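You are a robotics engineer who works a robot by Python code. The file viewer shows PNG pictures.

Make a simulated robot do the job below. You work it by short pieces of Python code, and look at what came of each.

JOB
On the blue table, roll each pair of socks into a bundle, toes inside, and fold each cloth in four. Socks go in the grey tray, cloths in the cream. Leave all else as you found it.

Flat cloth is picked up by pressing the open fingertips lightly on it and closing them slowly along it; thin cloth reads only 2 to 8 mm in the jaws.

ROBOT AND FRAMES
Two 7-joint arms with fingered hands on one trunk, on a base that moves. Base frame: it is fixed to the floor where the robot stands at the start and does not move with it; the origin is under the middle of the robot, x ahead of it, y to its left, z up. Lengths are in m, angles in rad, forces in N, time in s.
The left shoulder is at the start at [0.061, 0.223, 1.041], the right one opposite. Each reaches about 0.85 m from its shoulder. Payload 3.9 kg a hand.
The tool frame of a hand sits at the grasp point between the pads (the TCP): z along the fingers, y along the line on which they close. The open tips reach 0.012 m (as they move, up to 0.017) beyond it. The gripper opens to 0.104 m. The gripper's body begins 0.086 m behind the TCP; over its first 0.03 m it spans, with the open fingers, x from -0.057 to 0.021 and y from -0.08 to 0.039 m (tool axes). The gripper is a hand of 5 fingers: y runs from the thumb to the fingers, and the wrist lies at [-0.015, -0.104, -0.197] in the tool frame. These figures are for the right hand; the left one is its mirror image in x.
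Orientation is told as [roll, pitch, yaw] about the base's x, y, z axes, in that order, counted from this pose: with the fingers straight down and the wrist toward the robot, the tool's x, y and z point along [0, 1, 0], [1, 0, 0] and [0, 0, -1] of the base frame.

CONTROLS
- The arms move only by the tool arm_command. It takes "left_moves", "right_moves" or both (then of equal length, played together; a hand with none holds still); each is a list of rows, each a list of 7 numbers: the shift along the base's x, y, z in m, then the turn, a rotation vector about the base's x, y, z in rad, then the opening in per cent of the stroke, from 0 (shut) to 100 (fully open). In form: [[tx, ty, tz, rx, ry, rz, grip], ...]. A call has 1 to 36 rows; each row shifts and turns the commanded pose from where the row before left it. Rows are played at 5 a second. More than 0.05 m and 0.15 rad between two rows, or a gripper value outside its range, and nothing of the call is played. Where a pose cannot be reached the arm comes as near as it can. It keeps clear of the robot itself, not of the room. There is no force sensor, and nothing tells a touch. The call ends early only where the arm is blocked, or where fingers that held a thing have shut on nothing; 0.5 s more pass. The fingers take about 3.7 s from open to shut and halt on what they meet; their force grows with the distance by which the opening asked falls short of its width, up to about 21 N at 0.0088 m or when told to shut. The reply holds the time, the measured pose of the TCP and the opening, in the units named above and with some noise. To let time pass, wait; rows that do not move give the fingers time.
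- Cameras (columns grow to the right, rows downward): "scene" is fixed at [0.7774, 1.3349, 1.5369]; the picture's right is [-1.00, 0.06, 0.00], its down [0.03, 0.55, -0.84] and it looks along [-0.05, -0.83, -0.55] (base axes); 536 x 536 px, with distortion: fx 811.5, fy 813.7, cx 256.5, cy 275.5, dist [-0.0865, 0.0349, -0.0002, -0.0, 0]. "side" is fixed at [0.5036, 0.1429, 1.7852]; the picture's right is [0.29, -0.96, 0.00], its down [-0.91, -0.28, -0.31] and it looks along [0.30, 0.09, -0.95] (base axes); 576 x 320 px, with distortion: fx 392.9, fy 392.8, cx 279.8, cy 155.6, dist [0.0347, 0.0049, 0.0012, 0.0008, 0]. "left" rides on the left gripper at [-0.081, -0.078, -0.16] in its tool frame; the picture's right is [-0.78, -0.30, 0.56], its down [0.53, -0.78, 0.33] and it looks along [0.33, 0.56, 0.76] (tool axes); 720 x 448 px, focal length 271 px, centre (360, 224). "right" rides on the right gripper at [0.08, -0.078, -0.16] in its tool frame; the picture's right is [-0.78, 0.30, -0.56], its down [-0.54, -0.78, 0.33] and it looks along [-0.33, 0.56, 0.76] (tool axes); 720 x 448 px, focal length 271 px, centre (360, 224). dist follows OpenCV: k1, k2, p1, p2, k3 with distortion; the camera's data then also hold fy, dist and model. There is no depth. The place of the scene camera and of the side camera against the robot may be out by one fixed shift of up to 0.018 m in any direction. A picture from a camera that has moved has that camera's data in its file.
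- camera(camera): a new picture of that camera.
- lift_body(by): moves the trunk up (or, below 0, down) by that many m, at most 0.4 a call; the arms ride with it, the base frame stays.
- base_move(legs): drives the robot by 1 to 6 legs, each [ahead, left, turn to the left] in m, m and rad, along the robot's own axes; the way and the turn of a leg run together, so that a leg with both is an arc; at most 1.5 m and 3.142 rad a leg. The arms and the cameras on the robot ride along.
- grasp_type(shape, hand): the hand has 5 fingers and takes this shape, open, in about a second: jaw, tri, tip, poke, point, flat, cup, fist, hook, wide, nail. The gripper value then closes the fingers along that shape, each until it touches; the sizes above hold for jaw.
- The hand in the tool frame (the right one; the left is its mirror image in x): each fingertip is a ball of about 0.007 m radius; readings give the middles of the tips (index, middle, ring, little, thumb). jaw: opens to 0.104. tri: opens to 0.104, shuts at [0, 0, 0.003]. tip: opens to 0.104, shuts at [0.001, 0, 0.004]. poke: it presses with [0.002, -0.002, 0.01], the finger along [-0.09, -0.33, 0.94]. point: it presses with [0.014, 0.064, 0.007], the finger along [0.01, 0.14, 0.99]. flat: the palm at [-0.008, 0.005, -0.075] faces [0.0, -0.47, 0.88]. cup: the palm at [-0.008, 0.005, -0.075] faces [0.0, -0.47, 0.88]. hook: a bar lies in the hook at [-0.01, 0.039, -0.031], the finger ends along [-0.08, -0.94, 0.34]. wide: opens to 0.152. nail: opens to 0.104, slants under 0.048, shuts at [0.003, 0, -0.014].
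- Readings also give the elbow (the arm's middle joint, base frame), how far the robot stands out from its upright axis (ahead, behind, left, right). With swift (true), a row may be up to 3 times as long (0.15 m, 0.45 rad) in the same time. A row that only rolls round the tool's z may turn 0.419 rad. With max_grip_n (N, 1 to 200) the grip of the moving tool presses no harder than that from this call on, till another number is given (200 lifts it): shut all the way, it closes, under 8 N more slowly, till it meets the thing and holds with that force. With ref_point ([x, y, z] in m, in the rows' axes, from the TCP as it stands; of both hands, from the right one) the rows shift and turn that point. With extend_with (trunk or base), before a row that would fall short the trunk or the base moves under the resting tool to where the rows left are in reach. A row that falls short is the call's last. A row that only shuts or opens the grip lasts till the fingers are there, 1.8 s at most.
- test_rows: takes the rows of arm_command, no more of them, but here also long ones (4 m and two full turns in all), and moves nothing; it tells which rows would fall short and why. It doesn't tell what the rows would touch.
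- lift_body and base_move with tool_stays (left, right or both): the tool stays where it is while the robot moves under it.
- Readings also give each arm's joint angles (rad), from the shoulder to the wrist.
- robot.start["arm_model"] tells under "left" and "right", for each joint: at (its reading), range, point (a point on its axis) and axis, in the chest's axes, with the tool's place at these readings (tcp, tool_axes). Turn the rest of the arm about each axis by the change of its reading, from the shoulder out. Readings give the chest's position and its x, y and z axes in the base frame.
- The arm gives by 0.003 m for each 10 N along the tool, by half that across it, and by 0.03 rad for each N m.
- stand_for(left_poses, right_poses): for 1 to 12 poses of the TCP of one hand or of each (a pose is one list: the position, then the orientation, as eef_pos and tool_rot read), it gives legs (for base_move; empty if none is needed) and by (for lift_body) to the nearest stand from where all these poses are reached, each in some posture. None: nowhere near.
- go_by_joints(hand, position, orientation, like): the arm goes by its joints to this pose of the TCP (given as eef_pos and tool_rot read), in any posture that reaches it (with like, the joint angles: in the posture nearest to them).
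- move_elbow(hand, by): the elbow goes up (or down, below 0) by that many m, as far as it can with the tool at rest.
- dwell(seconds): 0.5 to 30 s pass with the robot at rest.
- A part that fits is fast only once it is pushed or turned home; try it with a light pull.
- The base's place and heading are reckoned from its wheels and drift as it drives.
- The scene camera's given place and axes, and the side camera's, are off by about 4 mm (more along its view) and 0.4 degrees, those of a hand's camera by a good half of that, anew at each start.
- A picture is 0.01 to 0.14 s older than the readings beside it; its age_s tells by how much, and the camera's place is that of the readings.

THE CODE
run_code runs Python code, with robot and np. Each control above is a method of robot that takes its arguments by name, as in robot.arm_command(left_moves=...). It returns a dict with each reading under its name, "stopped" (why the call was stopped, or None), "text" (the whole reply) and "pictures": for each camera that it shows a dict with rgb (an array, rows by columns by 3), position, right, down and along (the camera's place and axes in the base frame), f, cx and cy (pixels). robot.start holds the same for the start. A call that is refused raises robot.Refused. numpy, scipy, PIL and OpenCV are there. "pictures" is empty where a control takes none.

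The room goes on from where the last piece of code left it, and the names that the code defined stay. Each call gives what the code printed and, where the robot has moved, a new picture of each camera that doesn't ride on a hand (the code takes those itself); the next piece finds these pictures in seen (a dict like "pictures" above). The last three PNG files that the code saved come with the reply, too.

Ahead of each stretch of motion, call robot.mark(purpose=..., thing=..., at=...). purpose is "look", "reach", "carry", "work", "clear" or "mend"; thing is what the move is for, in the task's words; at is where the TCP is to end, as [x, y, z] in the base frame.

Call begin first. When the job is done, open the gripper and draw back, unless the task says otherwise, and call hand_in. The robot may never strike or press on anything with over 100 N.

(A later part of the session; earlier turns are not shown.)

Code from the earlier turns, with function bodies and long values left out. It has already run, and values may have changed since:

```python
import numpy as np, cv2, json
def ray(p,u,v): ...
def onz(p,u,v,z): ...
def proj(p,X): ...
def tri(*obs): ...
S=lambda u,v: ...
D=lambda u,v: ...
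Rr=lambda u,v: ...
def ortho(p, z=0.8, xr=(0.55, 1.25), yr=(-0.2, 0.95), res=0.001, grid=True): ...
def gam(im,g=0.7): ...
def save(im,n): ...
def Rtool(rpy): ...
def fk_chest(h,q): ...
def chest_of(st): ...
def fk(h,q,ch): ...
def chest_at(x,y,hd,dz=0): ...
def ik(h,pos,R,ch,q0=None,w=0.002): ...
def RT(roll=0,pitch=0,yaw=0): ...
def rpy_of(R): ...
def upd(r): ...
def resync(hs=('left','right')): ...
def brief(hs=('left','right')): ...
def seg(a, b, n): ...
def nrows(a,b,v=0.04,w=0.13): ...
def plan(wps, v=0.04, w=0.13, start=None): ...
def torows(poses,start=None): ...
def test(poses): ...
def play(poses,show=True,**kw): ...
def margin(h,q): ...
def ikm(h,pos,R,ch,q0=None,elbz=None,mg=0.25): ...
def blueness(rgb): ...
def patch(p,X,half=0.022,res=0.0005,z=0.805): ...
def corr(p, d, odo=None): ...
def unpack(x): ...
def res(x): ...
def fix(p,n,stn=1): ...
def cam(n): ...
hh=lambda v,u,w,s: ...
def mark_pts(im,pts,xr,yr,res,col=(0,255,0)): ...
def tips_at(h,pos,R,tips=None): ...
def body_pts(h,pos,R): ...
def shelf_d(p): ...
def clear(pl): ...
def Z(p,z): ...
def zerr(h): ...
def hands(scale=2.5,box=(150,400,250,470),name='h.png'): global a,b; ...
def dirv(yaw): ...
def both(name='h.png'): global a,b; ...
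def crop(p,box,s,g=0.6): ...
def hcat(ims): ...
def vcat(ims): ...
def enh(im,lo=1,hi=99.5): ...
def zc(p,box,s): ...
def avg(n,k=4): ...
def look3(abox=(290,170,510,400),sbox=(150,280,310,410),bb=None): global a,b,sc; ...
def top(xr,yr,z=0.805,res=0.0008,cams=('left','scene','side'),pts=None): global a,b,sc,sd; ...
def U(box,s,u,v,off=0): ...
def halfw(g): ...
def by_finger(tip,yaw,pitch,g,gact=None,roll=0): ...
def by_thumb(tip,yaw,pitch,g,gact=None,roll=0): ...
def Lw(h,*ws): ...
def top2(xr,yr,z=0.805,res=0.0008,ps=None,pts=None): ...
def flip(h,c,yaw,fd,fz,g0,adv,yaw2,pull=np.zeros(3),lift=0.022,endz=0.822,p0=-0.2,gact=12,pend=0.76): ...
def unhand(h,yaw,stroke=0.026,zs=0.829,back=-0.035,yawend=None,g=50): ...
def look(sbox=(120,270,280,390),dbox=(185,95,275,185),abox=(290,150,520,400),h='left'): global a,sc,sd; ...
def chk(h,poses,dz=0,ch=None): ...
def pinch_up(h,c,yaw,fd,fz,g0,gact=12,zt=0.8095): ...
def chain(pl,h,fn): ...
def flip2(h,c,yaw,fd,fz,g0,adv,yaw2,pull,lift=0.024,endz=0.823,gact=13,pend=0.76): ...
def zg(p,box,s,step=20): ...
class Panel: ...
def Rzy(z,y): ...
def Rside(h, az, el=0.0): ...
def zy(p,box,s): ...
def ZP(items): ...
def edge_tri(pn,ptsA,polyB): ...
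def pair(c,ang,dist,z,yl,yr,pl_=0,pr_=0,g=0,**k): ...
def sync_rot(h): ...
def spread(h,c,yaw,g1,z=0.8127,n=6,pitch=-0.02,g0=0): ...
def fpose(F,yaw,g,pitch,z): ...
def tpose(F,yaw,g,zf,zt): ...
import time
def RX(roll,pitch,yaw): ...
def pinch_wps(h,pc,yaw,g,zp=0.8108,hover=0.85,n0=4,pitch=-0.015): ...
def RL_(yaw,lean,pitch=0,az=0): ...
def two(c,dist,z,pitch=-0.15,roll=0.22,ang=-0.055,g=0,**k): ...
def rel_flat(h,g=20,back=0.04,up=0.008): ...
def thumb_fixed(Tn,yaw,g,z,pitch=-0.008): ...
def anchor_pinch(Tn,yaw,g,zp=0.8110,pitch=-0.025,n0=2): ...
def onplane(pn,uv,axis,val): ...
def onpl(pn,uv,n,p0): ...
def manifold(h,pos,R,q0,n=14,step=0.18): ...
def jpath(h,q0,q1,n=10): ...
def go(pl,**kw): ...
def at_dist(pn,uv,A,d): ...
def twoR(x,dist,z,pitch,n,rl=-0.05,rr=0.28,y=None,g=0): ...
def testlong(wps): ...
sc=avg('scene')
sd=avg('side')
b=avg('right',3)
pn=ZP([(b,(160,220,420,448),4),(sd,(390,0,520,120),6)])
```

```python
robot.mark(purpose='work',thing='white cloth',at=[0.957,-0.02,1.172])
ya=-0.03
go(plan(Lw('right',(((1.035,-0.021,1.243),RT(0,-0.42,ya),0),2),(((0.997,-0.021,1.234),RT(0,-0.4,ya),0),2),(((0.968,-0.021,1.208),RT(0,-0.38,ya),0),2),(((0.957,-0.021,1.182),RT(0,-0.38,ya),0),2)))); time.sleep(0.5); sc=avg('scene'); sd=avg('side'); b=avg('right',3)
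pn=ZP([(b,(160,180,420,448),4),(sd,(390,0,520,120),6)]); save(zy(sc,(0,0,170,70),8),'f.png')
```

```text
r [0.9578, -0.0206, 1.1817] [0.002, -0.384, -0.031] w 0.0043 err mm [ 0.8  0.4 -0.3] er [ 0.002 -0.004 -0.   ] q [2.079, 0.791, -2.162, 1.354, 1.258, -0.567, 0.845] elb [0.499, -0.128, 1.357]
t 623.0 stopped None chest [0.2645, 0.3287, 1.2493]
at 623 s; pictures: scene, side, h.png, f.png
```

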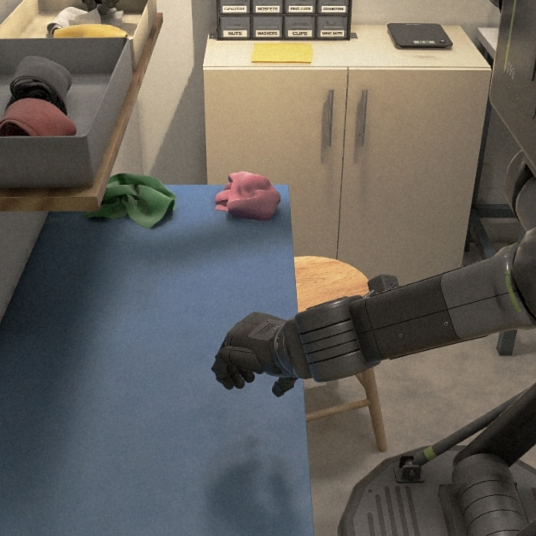

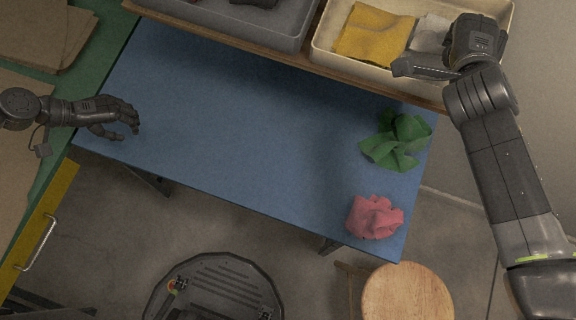

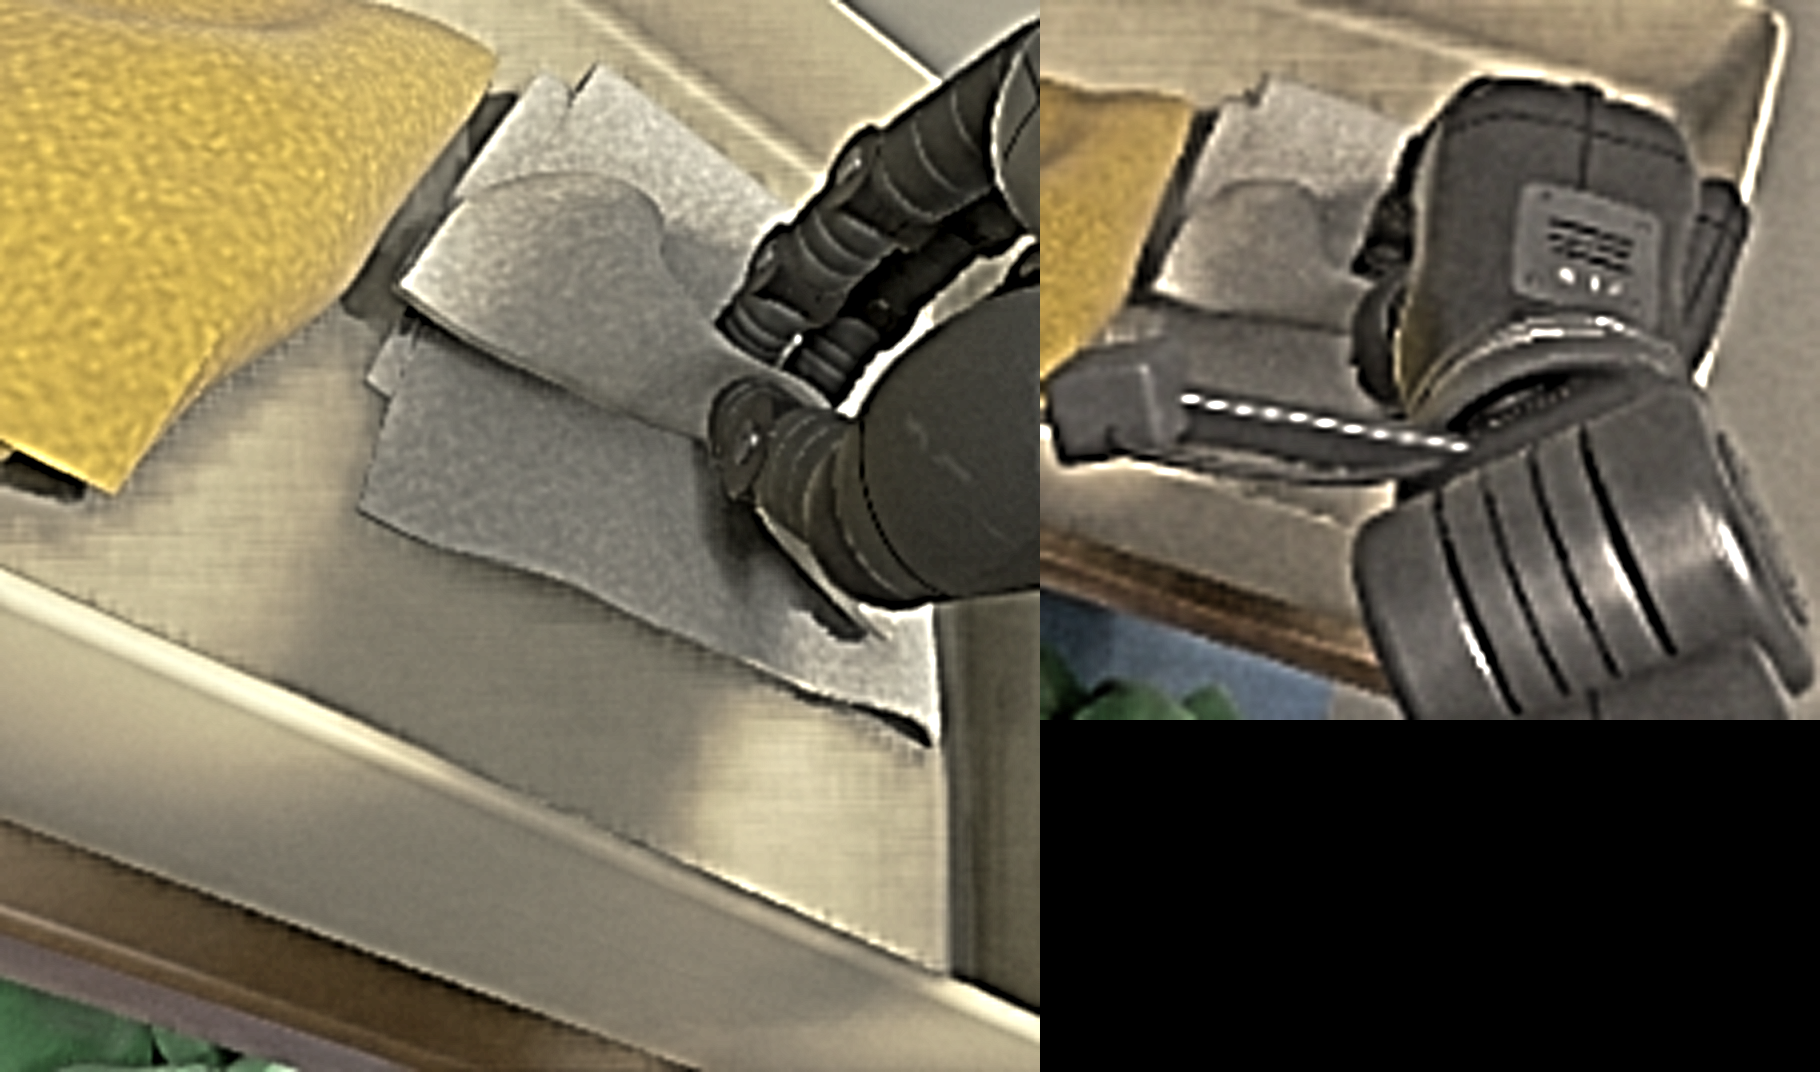

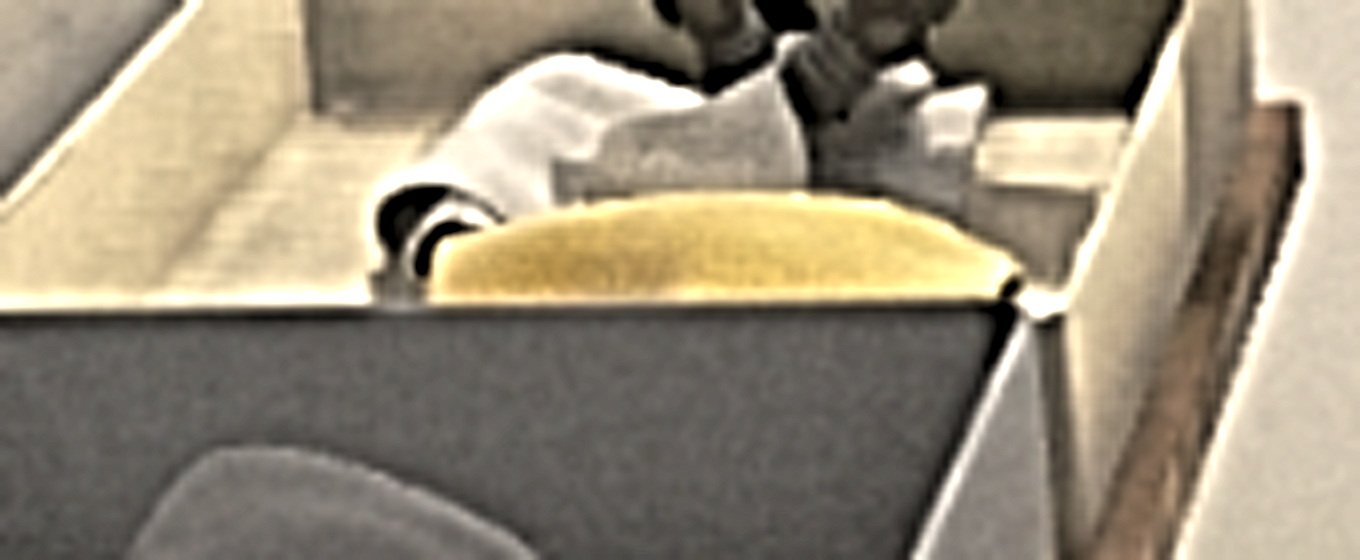

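```python
print(pn.z((360,510),1.150),pn.z((930,742),1.153),pn.tri((598,66),(1270,75)),pn.tri((400,288),(1155,290)))
def fpose(F,g,pitch,yaw,roll=0):
    # pose that puts the middle of the index/middle fingertips at F
    R=RT(roll,pitch,yaw); return (np.array(F)-R@np.array([0,halfw(g),0.004]),R,g)
p0=(np.array([0.955,-0.021,1.174]),RT(0,-0.38,ya),0)
F0=p0[0]+p0[1]@np.array([0,halfw(0)+0.002,0.004]); print(F0)
wps=Lw('right',(p0,1),(fpose(F0+[0,0,0.002],14,-0.25,ya),4),(fpose(F0+[-0.003,0,0.003],28,-0.1,ya),4))
for w in wps: print(w['right'][0].round(3),(w['right'][0]+w['right'][1]@np.array([0,-halfw(w['right'][2]),0.003])).round(3))
robot.mark(purpose='clear',thing='white cloth',at=wps[-1]['right'][0].tolist())
go(plan(wps)); time.sleep(0.5); sc=avg('scene'); sd=avg('side'); b=avg('right',3)
pn=ZP([(b,(160,160,420,428),4),(sd,(390,0,520,120),6)]); save(zy(sc,(0,0,170,70),8),'f.png')
```

```text
[0.9255 0.0308 1.15  ] [ 0.9276 -0.0836  1.153 ] (array([1.0254, 0.026 , 1.1749]), [0.0009, 0.0009]) (array([0.9315, 0.0457, 1.1903]), [0.0005, 0.0005])
[ 0.9653 -0.0213  1.1738]
[ 0.955 -0.021  1.174] [ 0.949 -0.021  1.168]
[ 0.95  -0.021  1.176] [ 0.937 -0.02   1.169]
[ 0.94  -0.021  1.179] [ 0.919 -0.02   1.173]
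r [0.9415, -0.0192, 1.1786] [0.005, -0.101, -0.031] w 0.0292 err mm [ 1.4  1.4 -0. ] er [ 0.005 -0.001 -0.   ] q [2.047, 0.696, -2.072, 1.138, 1.679, -0.86, 0.445] elb [0.521, -0.104, 1.36]
t 625.2 stopped None chest [0.2647, 0.3289, 1.2493]
at 625 s; pictures: scene, side, h.png, f.png
```

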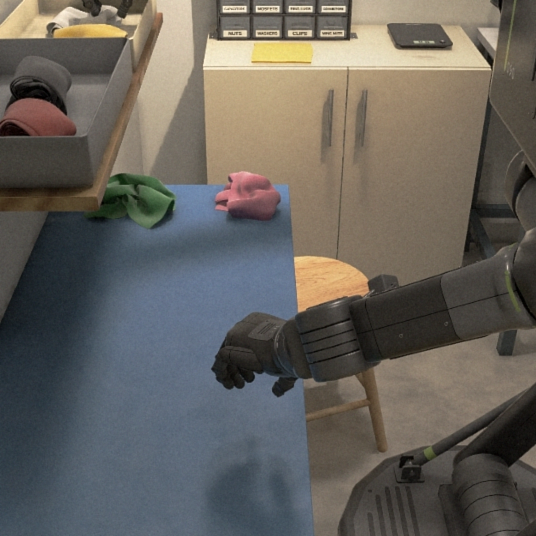

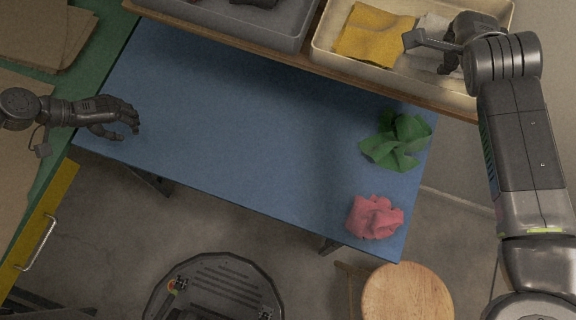

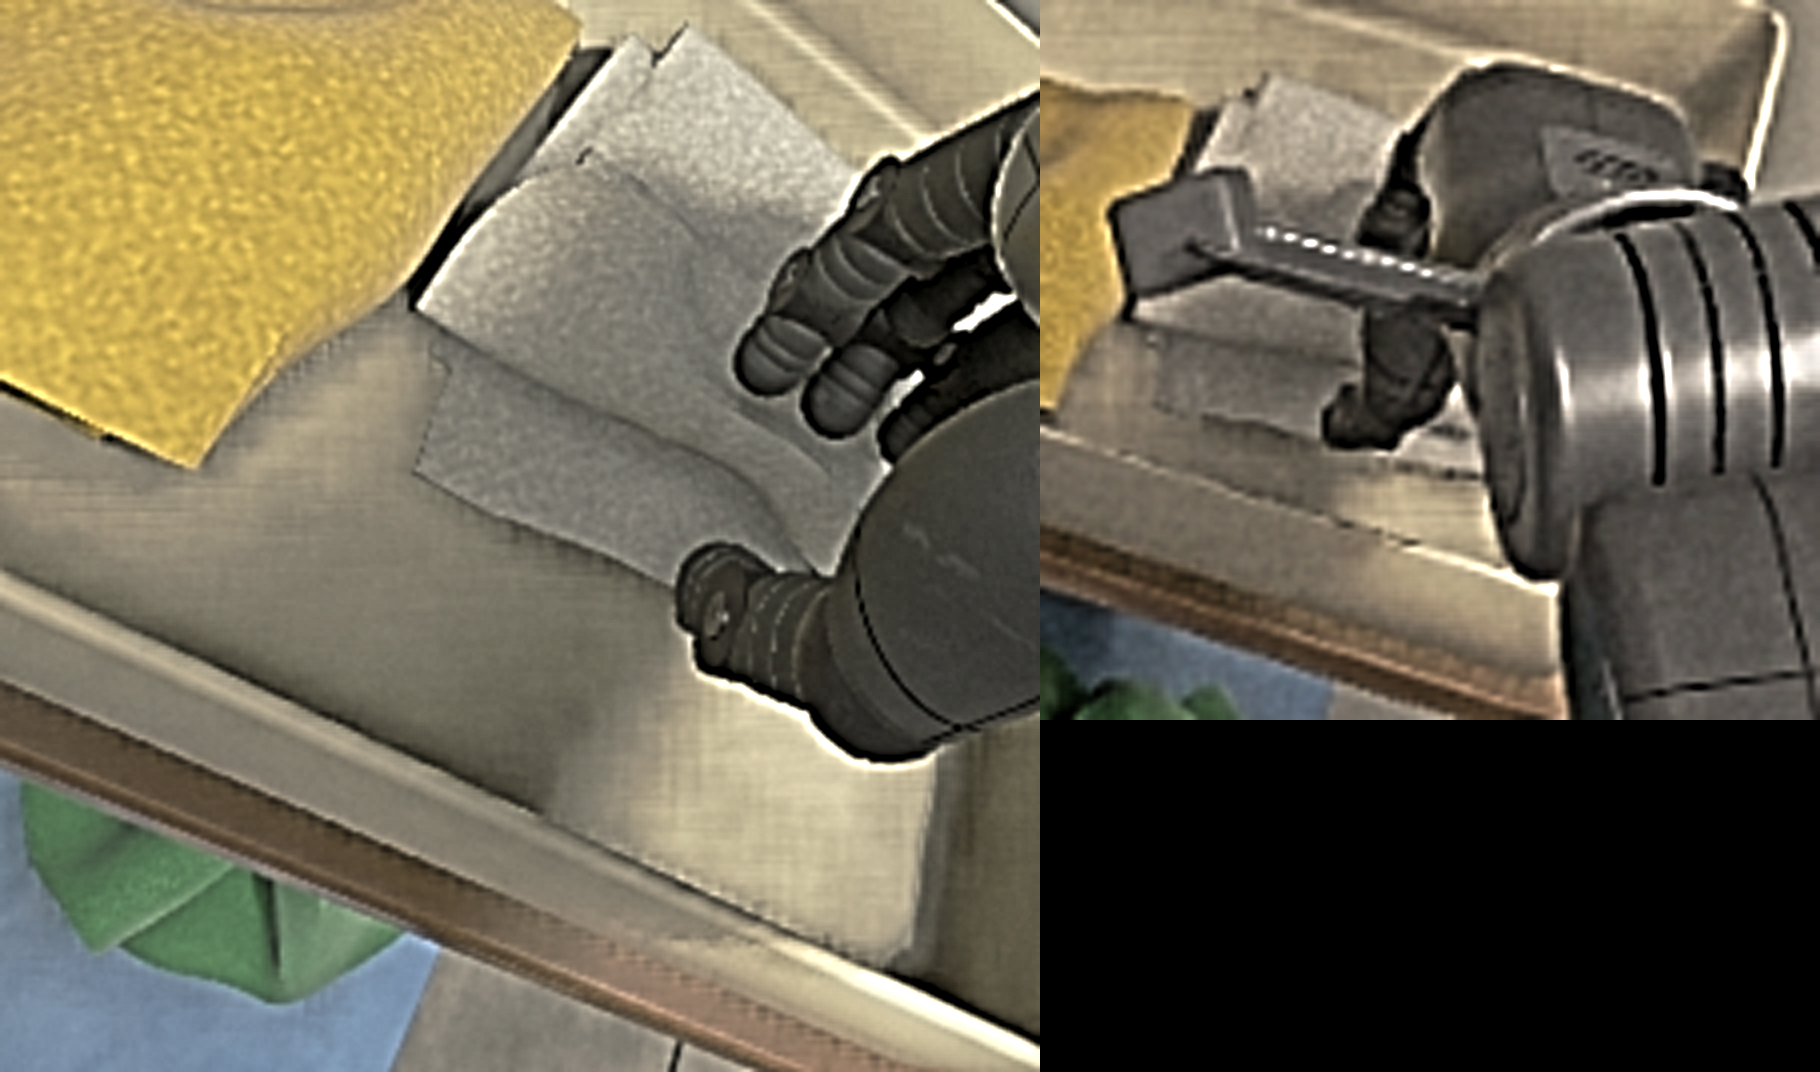

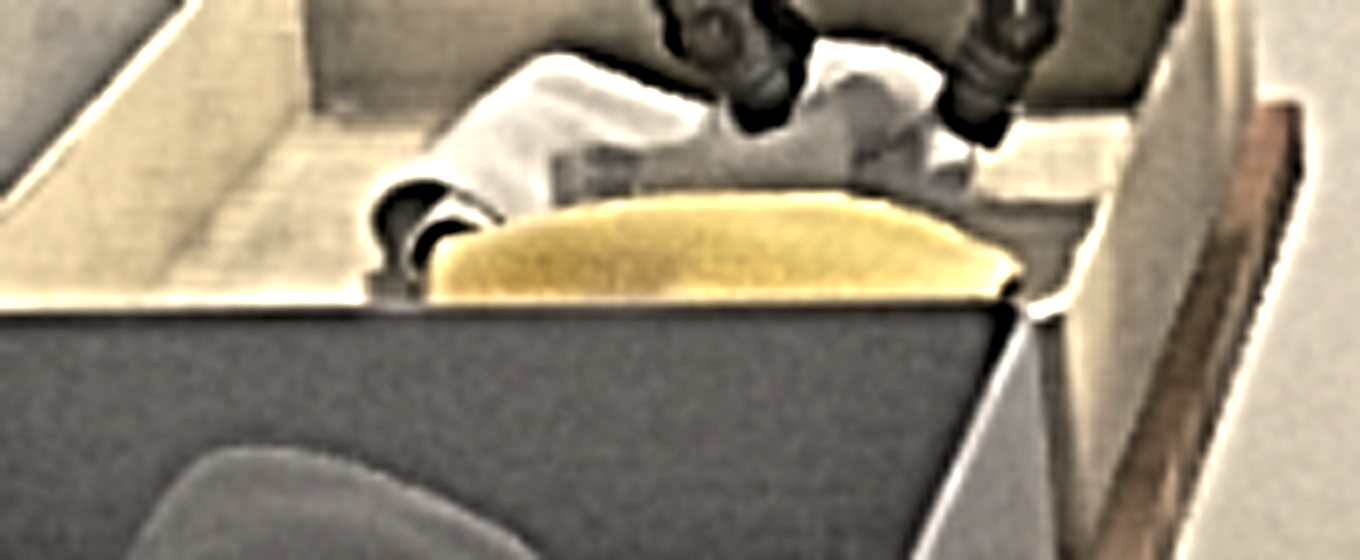

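```python
b1=b; sd1=sd
robot.mark(purpose='mend',thing='white cloth',at=[0.99,-0.015,1.215])
go(plan(Lw('right',(((0.955,-0.019,1.205),RT(0,-0.1,ya),28),2),(((0.99,-0.018,1.215),RT(0,-0.15,ya),20),3)))); time.sleep(0.3); sc=avg('scene',6); sd=avg('side',6); b=avg('right',5)
pn=ZP([(b,(160,200,420,448),4),(sd,(395,0,505,100),7)]); save(zy(sc,(30,0,150,50),12),'f.png')
```

```text
r [0.9911, -0.0178, 1.2148] [0.004, -0.15, -0.028] w 0.0227 err mm [ 1.1  0.2 -0.2] er [ 0.004 -0.     0.003] q [1.979, 0.529, -1.991, 0.785, 1.794, -0.892, 0.237] elb [0.557, -0.059, 1.357]
t 626.8 stopped None chest [0.2648, 0.3289, 1.2493]
at 627 s; pictures: scene, side, h.png, f.png
```

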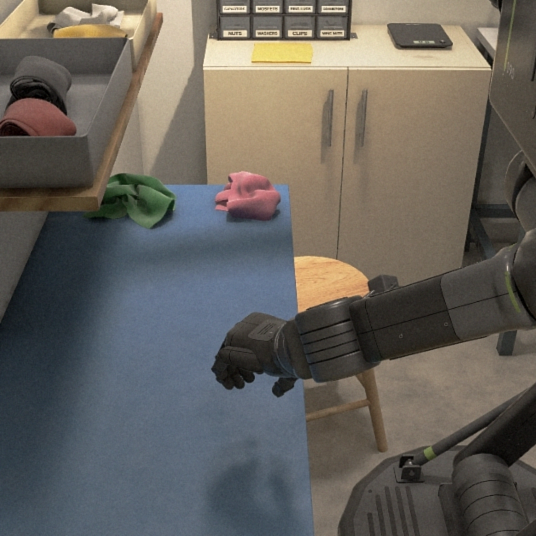

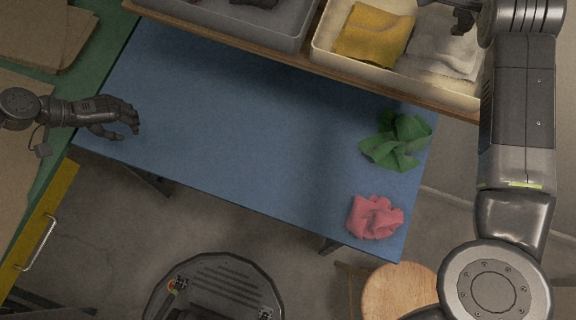

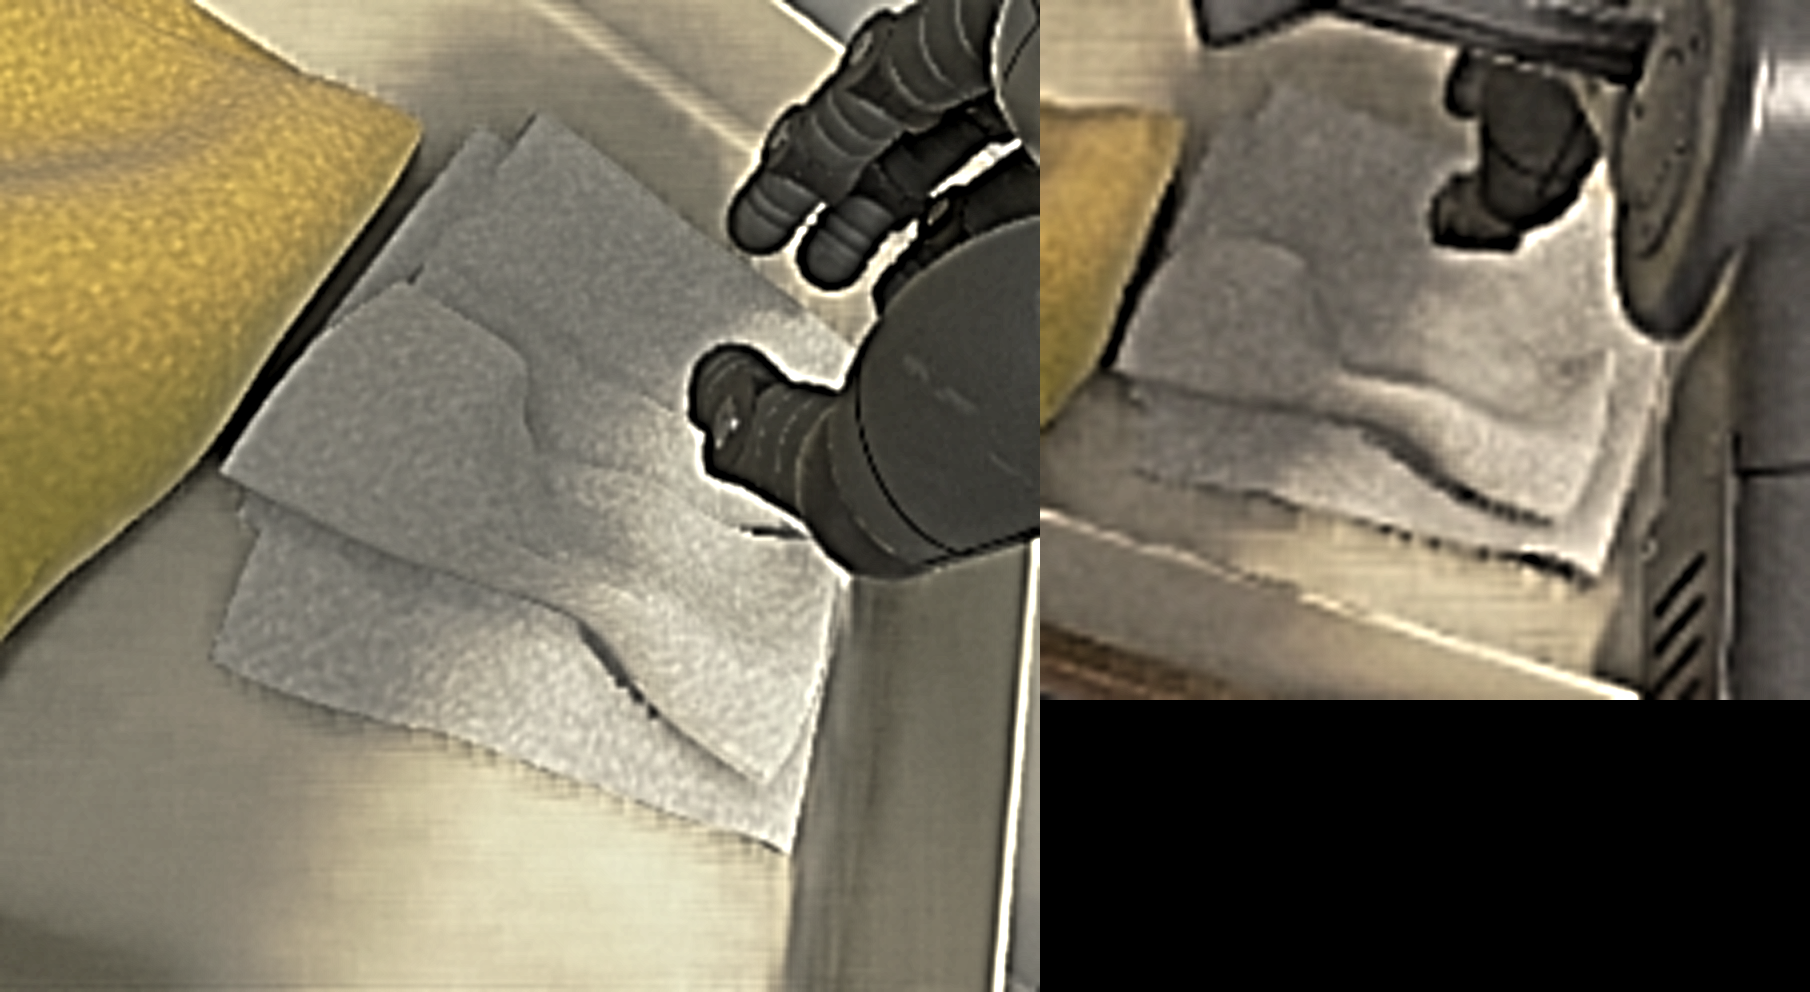

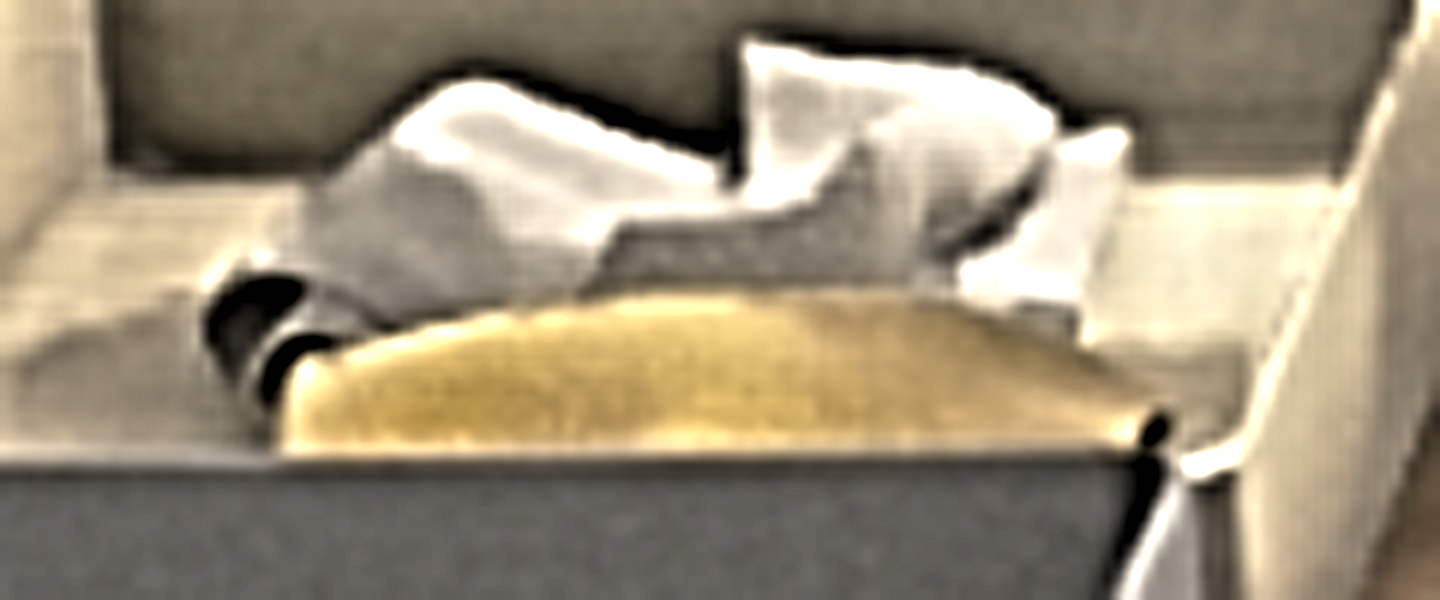

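```python
def S(u,v): return (sc,*U((30,0,150,50),12,u,v,0))
print('R corner',tri(S(748,40),pn.pt(1610,350)))
print('R crease',pn.tri((768,778),(1565,515)))
print('L crease',pn.tri((222,468),(1115,370)),'L tip',pn.tri((408,283),(1205,250)))
sideedge=[(1205,250),(1250,237),(1300,260),(1325,320),(1345,365),(1400,378),(1450,395),(1520,415),(1570,385),(1610,350)]
edge_tri(pn,[(470,320),(520,360),(535,440),(570,463),(630,472),(690,495),(745,528),(800,538)],sideedge)
edge_tri(pn,[(400,558),(520,595),(580,625),(650,705)],[(1115,370),(1250,403),(1360,425),(1440,475),(1520,512),(1565,515)])
print('fold',pn.tri((533,115),(1283,90)),pn.z((800,310),1.168))
```

```text
R corner (array([ 0.9733, -0.0687,  1.1754]), [0.001, 0.001])
R crease (array([ 0.9335, -0.0707,  1.1612]), [0.0005, 0.0005])
L crease (array([0.951 , 0.0433, 1.1487]), [0.0009, 0.0009]) L tip (array([1.0026, 0.0266, 1.1366]), [0.0015, 0.0015])
(470, 320) [1254.  239.] (array([0.989 , 0.0185, 1.1628]), [0.0, 0.0])
(520, 360) [1300.  260.] (array([0.9863, 0.0061, 1.1626]), [0.0001, 0.0001])
(535, 440) [1326.  322.] (array([ 0.9765, -0.0055,  1.1542]), [0.0, 0.0])
(570, 463) [1366.  370.] (array([ 0.9861, -0.025 ,  1.1262]), [0.0, 0.0])
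(630, 472) [1429.  388.] (array([ 0.9956, -0.046 ,  1.1125]), [0.0001, 0.0001])
(690, 495) [1502.  410.] (array([ 1.0003, -0.0684,  1.1045]), [0.0001, 0.0001])
(745, 528) [1551.  396.] (array([ 0.9876, -0.0712,  1.1319]), [0.0001, 0.0001])
(800, 538) [1592.  366.] (array([ 0.9812, -0.0715,  1.156 ]), [0.0001, 0.0001])
(400, 558) [1244.  402.] (array([0.9471, 0.0102, 1.1544]), [0.0002, 0.0002])
(520, 595) [1337.  420.] (array([ 0.9491, -0.0137,  1.1535]), [0.0, 0.0])
(580, 625) [1390.  444.] (array([ 0.9492, -0.029 ,  1.1495]), [0.0001, 0.0001])
(650, 705) [1460.  484.] (array([ 0.9399, -0.0466,  1.1532]), [0.0, 0.0])
fold (array([1.0584, 0.0171, 1.1364]), [0.0021, 0.0021]) [ 1.0258 -0.0513  1.168 ]
at 627 s; pictures: none, as the robot has not moved
```

```python
poly=np.array([(600,270),(620,228),(720,215),(810,205),(862,145),(800,90),(748,40)],float); dense=np.vstack([np.linspace(poly[i],poly[i+1],25) for i in range(len(poly)-1)])
for pa in [(470,320),(520,360),(535,440),(570,463),(630,472),(690,495),(745,528),(800,538)]:
    rs=[tri(pn.pt(*pa),S(*q)) for q in dense]; i=int(np.argmin([r_[1][0] for r_ in rs])); print(pa,dense[i].round(0),rs[i])
poly=np.array([(915,280),(960,255),(1010,205),(1055,140)],float); dense=np.vstack([np.linspace(poly[i],poly[i+1],25) for i in range(len(poly)-1)])
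for pa in [(520,595),(580,625),(650,705),(768,778)]:
    rs=[tri(pn.pt(*pa),S(*q)) for q in dense]; i=int(np.argmin([r_[1][0] for r_ in rs])); print(pa,dense[i].round(0),rs[i])
print('outer loop',tri(pn.pt(533,115),S(225,290)),'inner',tri(pn.pt(480,128),S(275,350)),'tail R',tri(pn.pt(792,852),S(1128,140)))
```

```text
(470, 320) [600. 270.] (array([0.985 , 0.02  , 1.1691]), [0.001, 0.001])
(520, 360) [618. 233.] (array([0.9829, 0.0083, 1.1703]), [0.0001, 0.0001])
(535, 440) [720. 215.] (array([ 0.9703, -0.0002,  1.1701]), [0.0, 0.0])
(570, 463) [731. 214.] (array([ 0.97  , -0.0091,  1.1678]), [0.0, 0.0])
(630, 472) [712. 216.] (array([ 0.975 , -0.0234,  1.1637]), [0.0001, 0.0001])
(690, 495) [708. 217.] (array([ 0.978 , -0.0403,  1.159 ]), [0.0, 0.0])
(745, 528) [765.  57.] (array([ 0.9681, -0.0426,  1.1803]), [0.0, 0.0])
(800, 538) [703. 217.] (array([ 0.984 , -0.076 ,  1.1491]), [0.0, 0.0])
(520, 595) [915. 280.] (array([ 0.9472, -0.0122,  1.1574]), [0.0009, 0.0009])
(580, 625) [915. 280.] (array([ 0.9483, -0.0276,  1.1529]), [0.0, 0.0])
(650, 705) [989. 226.] (array([ 0.9395, -0.0455,  1.1553]), [0.0001, 0.0001])
(768, 778) [1042.  159.] (array([ 0.9346, -0.0743,  1.1567]), [0.0, 0.0])
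outer loop (array([1.0336, 0.026 , 1.1693]), [0.0005, 0.0005]) inner (array([1.027 , 0.0339, 1.1637]), [0.0011, 0.0011]) tail R (array([ 0.9237, -0.0828,  1.1569]), [0.0006, 0.0006])
at 627 s; pictures: none, as the robot has not moved
```

```python
poly=np.array([(748,200),(748,40)],float); dense=np.linspace(poly[0],poly[1],40)
for pa in [(630,472),(690,495),(745,528),(800,538)]:
    rs=[tri(pn.pt(*pa),S(*q)) for q in dense]; i=int(np.argmin([r_[1][0] for r_ in rs])); print(pa,dense[i].round(0),rs[i])
Tn=np.array([0.929,-0.029]); zp=1.1675
wps=Lw('right',(thumb_fixed(Tn,ya,45,1.19,-0.03),4),(thumb_fixed(Tn,ya,45,zp+0.001,-0.0),3),(thumb_fixed(Tn,ya,14,zp,0.0),7))
pl=plan(wps)
robot.mark(purpose='mend',thing='white cloth',at=[0.937,-0.029,zp])
go(pl); sc=avg('scene',4); sd=avg('side',4); b=avg('right',4)
pn=ZP([(b,(160,160,420,428),4),(sd,(395,0,505,100),7)]); save(zy(sc,(30,0,150,50),12),'f.png')
```

```text
(630, 472) [748.  85.] (array([ 0.9669, -0.0145,  1.1838]), [0.0, 0.0])
(690, 495) [748.  77.] (array([ 0.9688, -0.0288,  1.1812]), [0.0, 0.0])
(745, 528) [748. 122.] (array([ 0.9723, -0.0488,  1.1697]), [0.0, 0.0])
(800, 538) [748.  61.] (array([ 0.9728, -0.0584,  1.1758]), [0.0, 0.0])
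r [0.945, -0.0288, 1.167] [0.002, -0.004, -0.03] w 0.0186 err mm [ 1.3  0.6 -0.5] er [ 0.002 -0.004  0.   ] q [1.993, 0.632, -2.051, 0.97, 1.796, -0.955, 0.297] elb [0.538, -0.088, 1.353]
t 630.1 stopped None chest [0.2645, 0.3289, 1.2493]
at 630 s; pictures: scene, side, h.png, f.png
```

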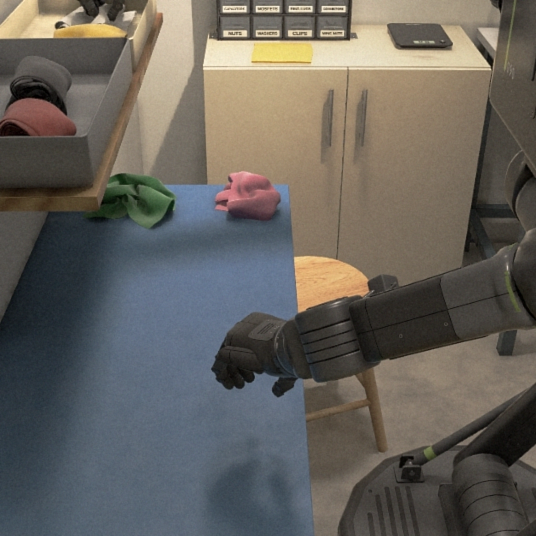

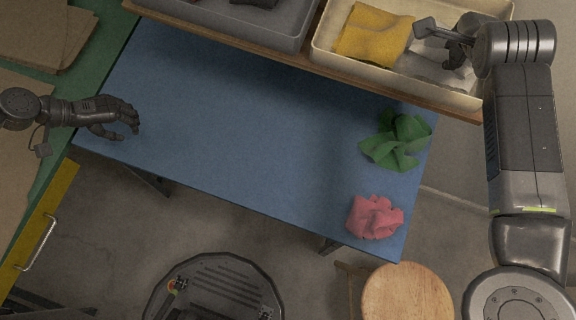

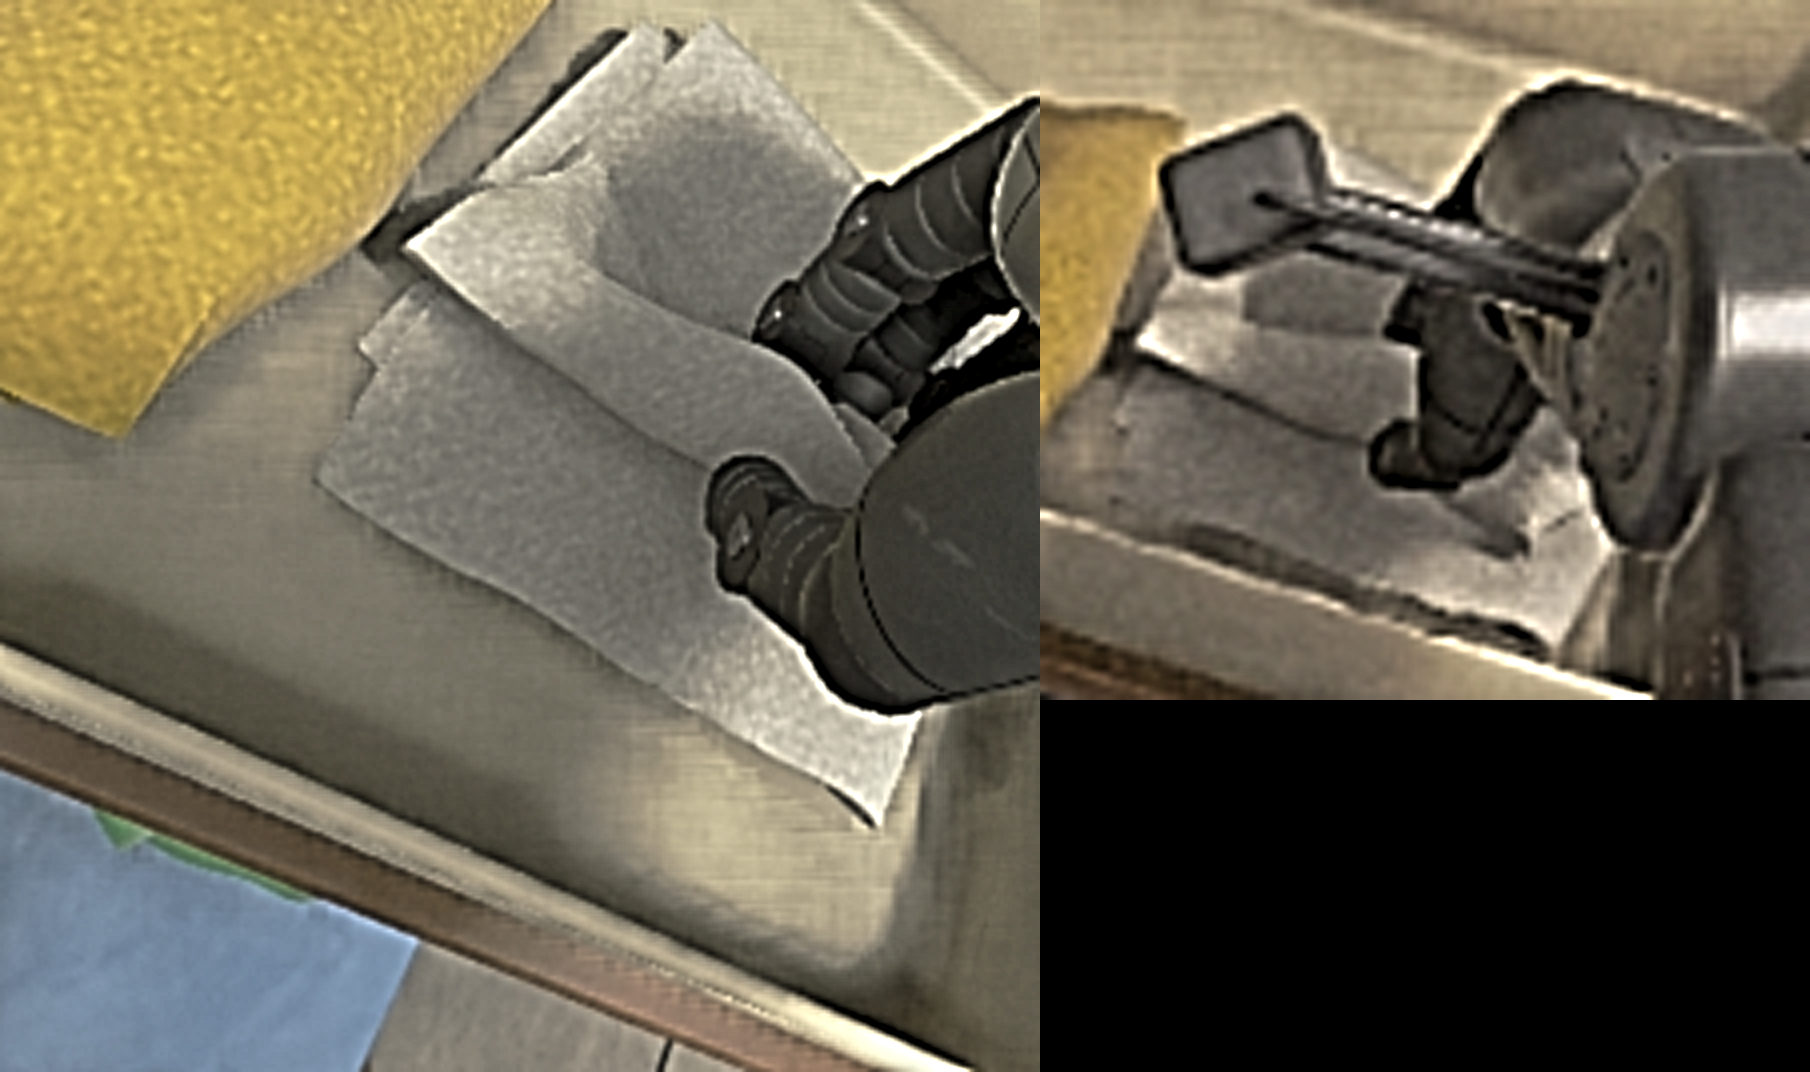

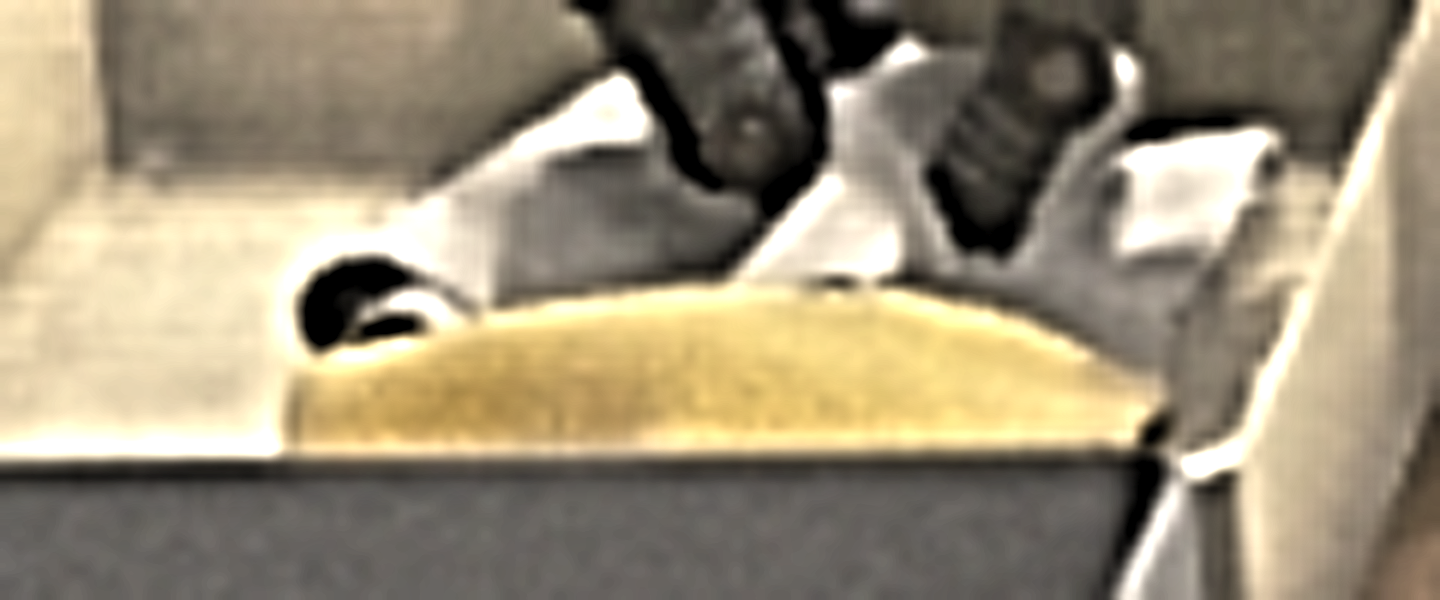

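```python
robot.mark(purpose='work',thing='white cloth',at=[1.048,-0.028,1.25])
R0_=RT(0,0,ya)
wps=Lw('right',(((0.947,-0.029,1.170),R0_,0),4),(((0.947,-0.029,1.171),R0_,0),1),(((0.955,-0.029,1.205),RT(0,-0.1,ya),0),2),(((0.99,-0.028,1.243),RT(0,-0.28,ya),0),3),(((1.025,-0.027,1.258),RT(0,-0.4,ya),0),2),(((1.046,-0.027,1.252),RT(0,-0.44,ya),0),2))
go(plan(wps)); time.sleep(0.5); sc=avg('scene',4); sd=avg('side',4); b=avg('right',4)
pn=ZP([(b,(150,190,410,448),4),(sd,(395,0,505,100),7)]); save(zy(sc,(30,0,150,50),12),'f.png')
```

```text
r [1.0479, -0.0259, 1.2514] [0.0, -0.44, -0.031] w 0.0084 err mm [ 1.9  1.1 -0.6] er [ 0.     0.    -0.001] q [1.925, 0.499, -1.943, 0.695, 1.7, -0.611, 0.246] elb [0.566, -0.05, 1.346]
t 633.5 stopped None chest [0.2654, 0.3292, 1.2505]
at 634 s; pictures: scene, side, h.png, f.png
```

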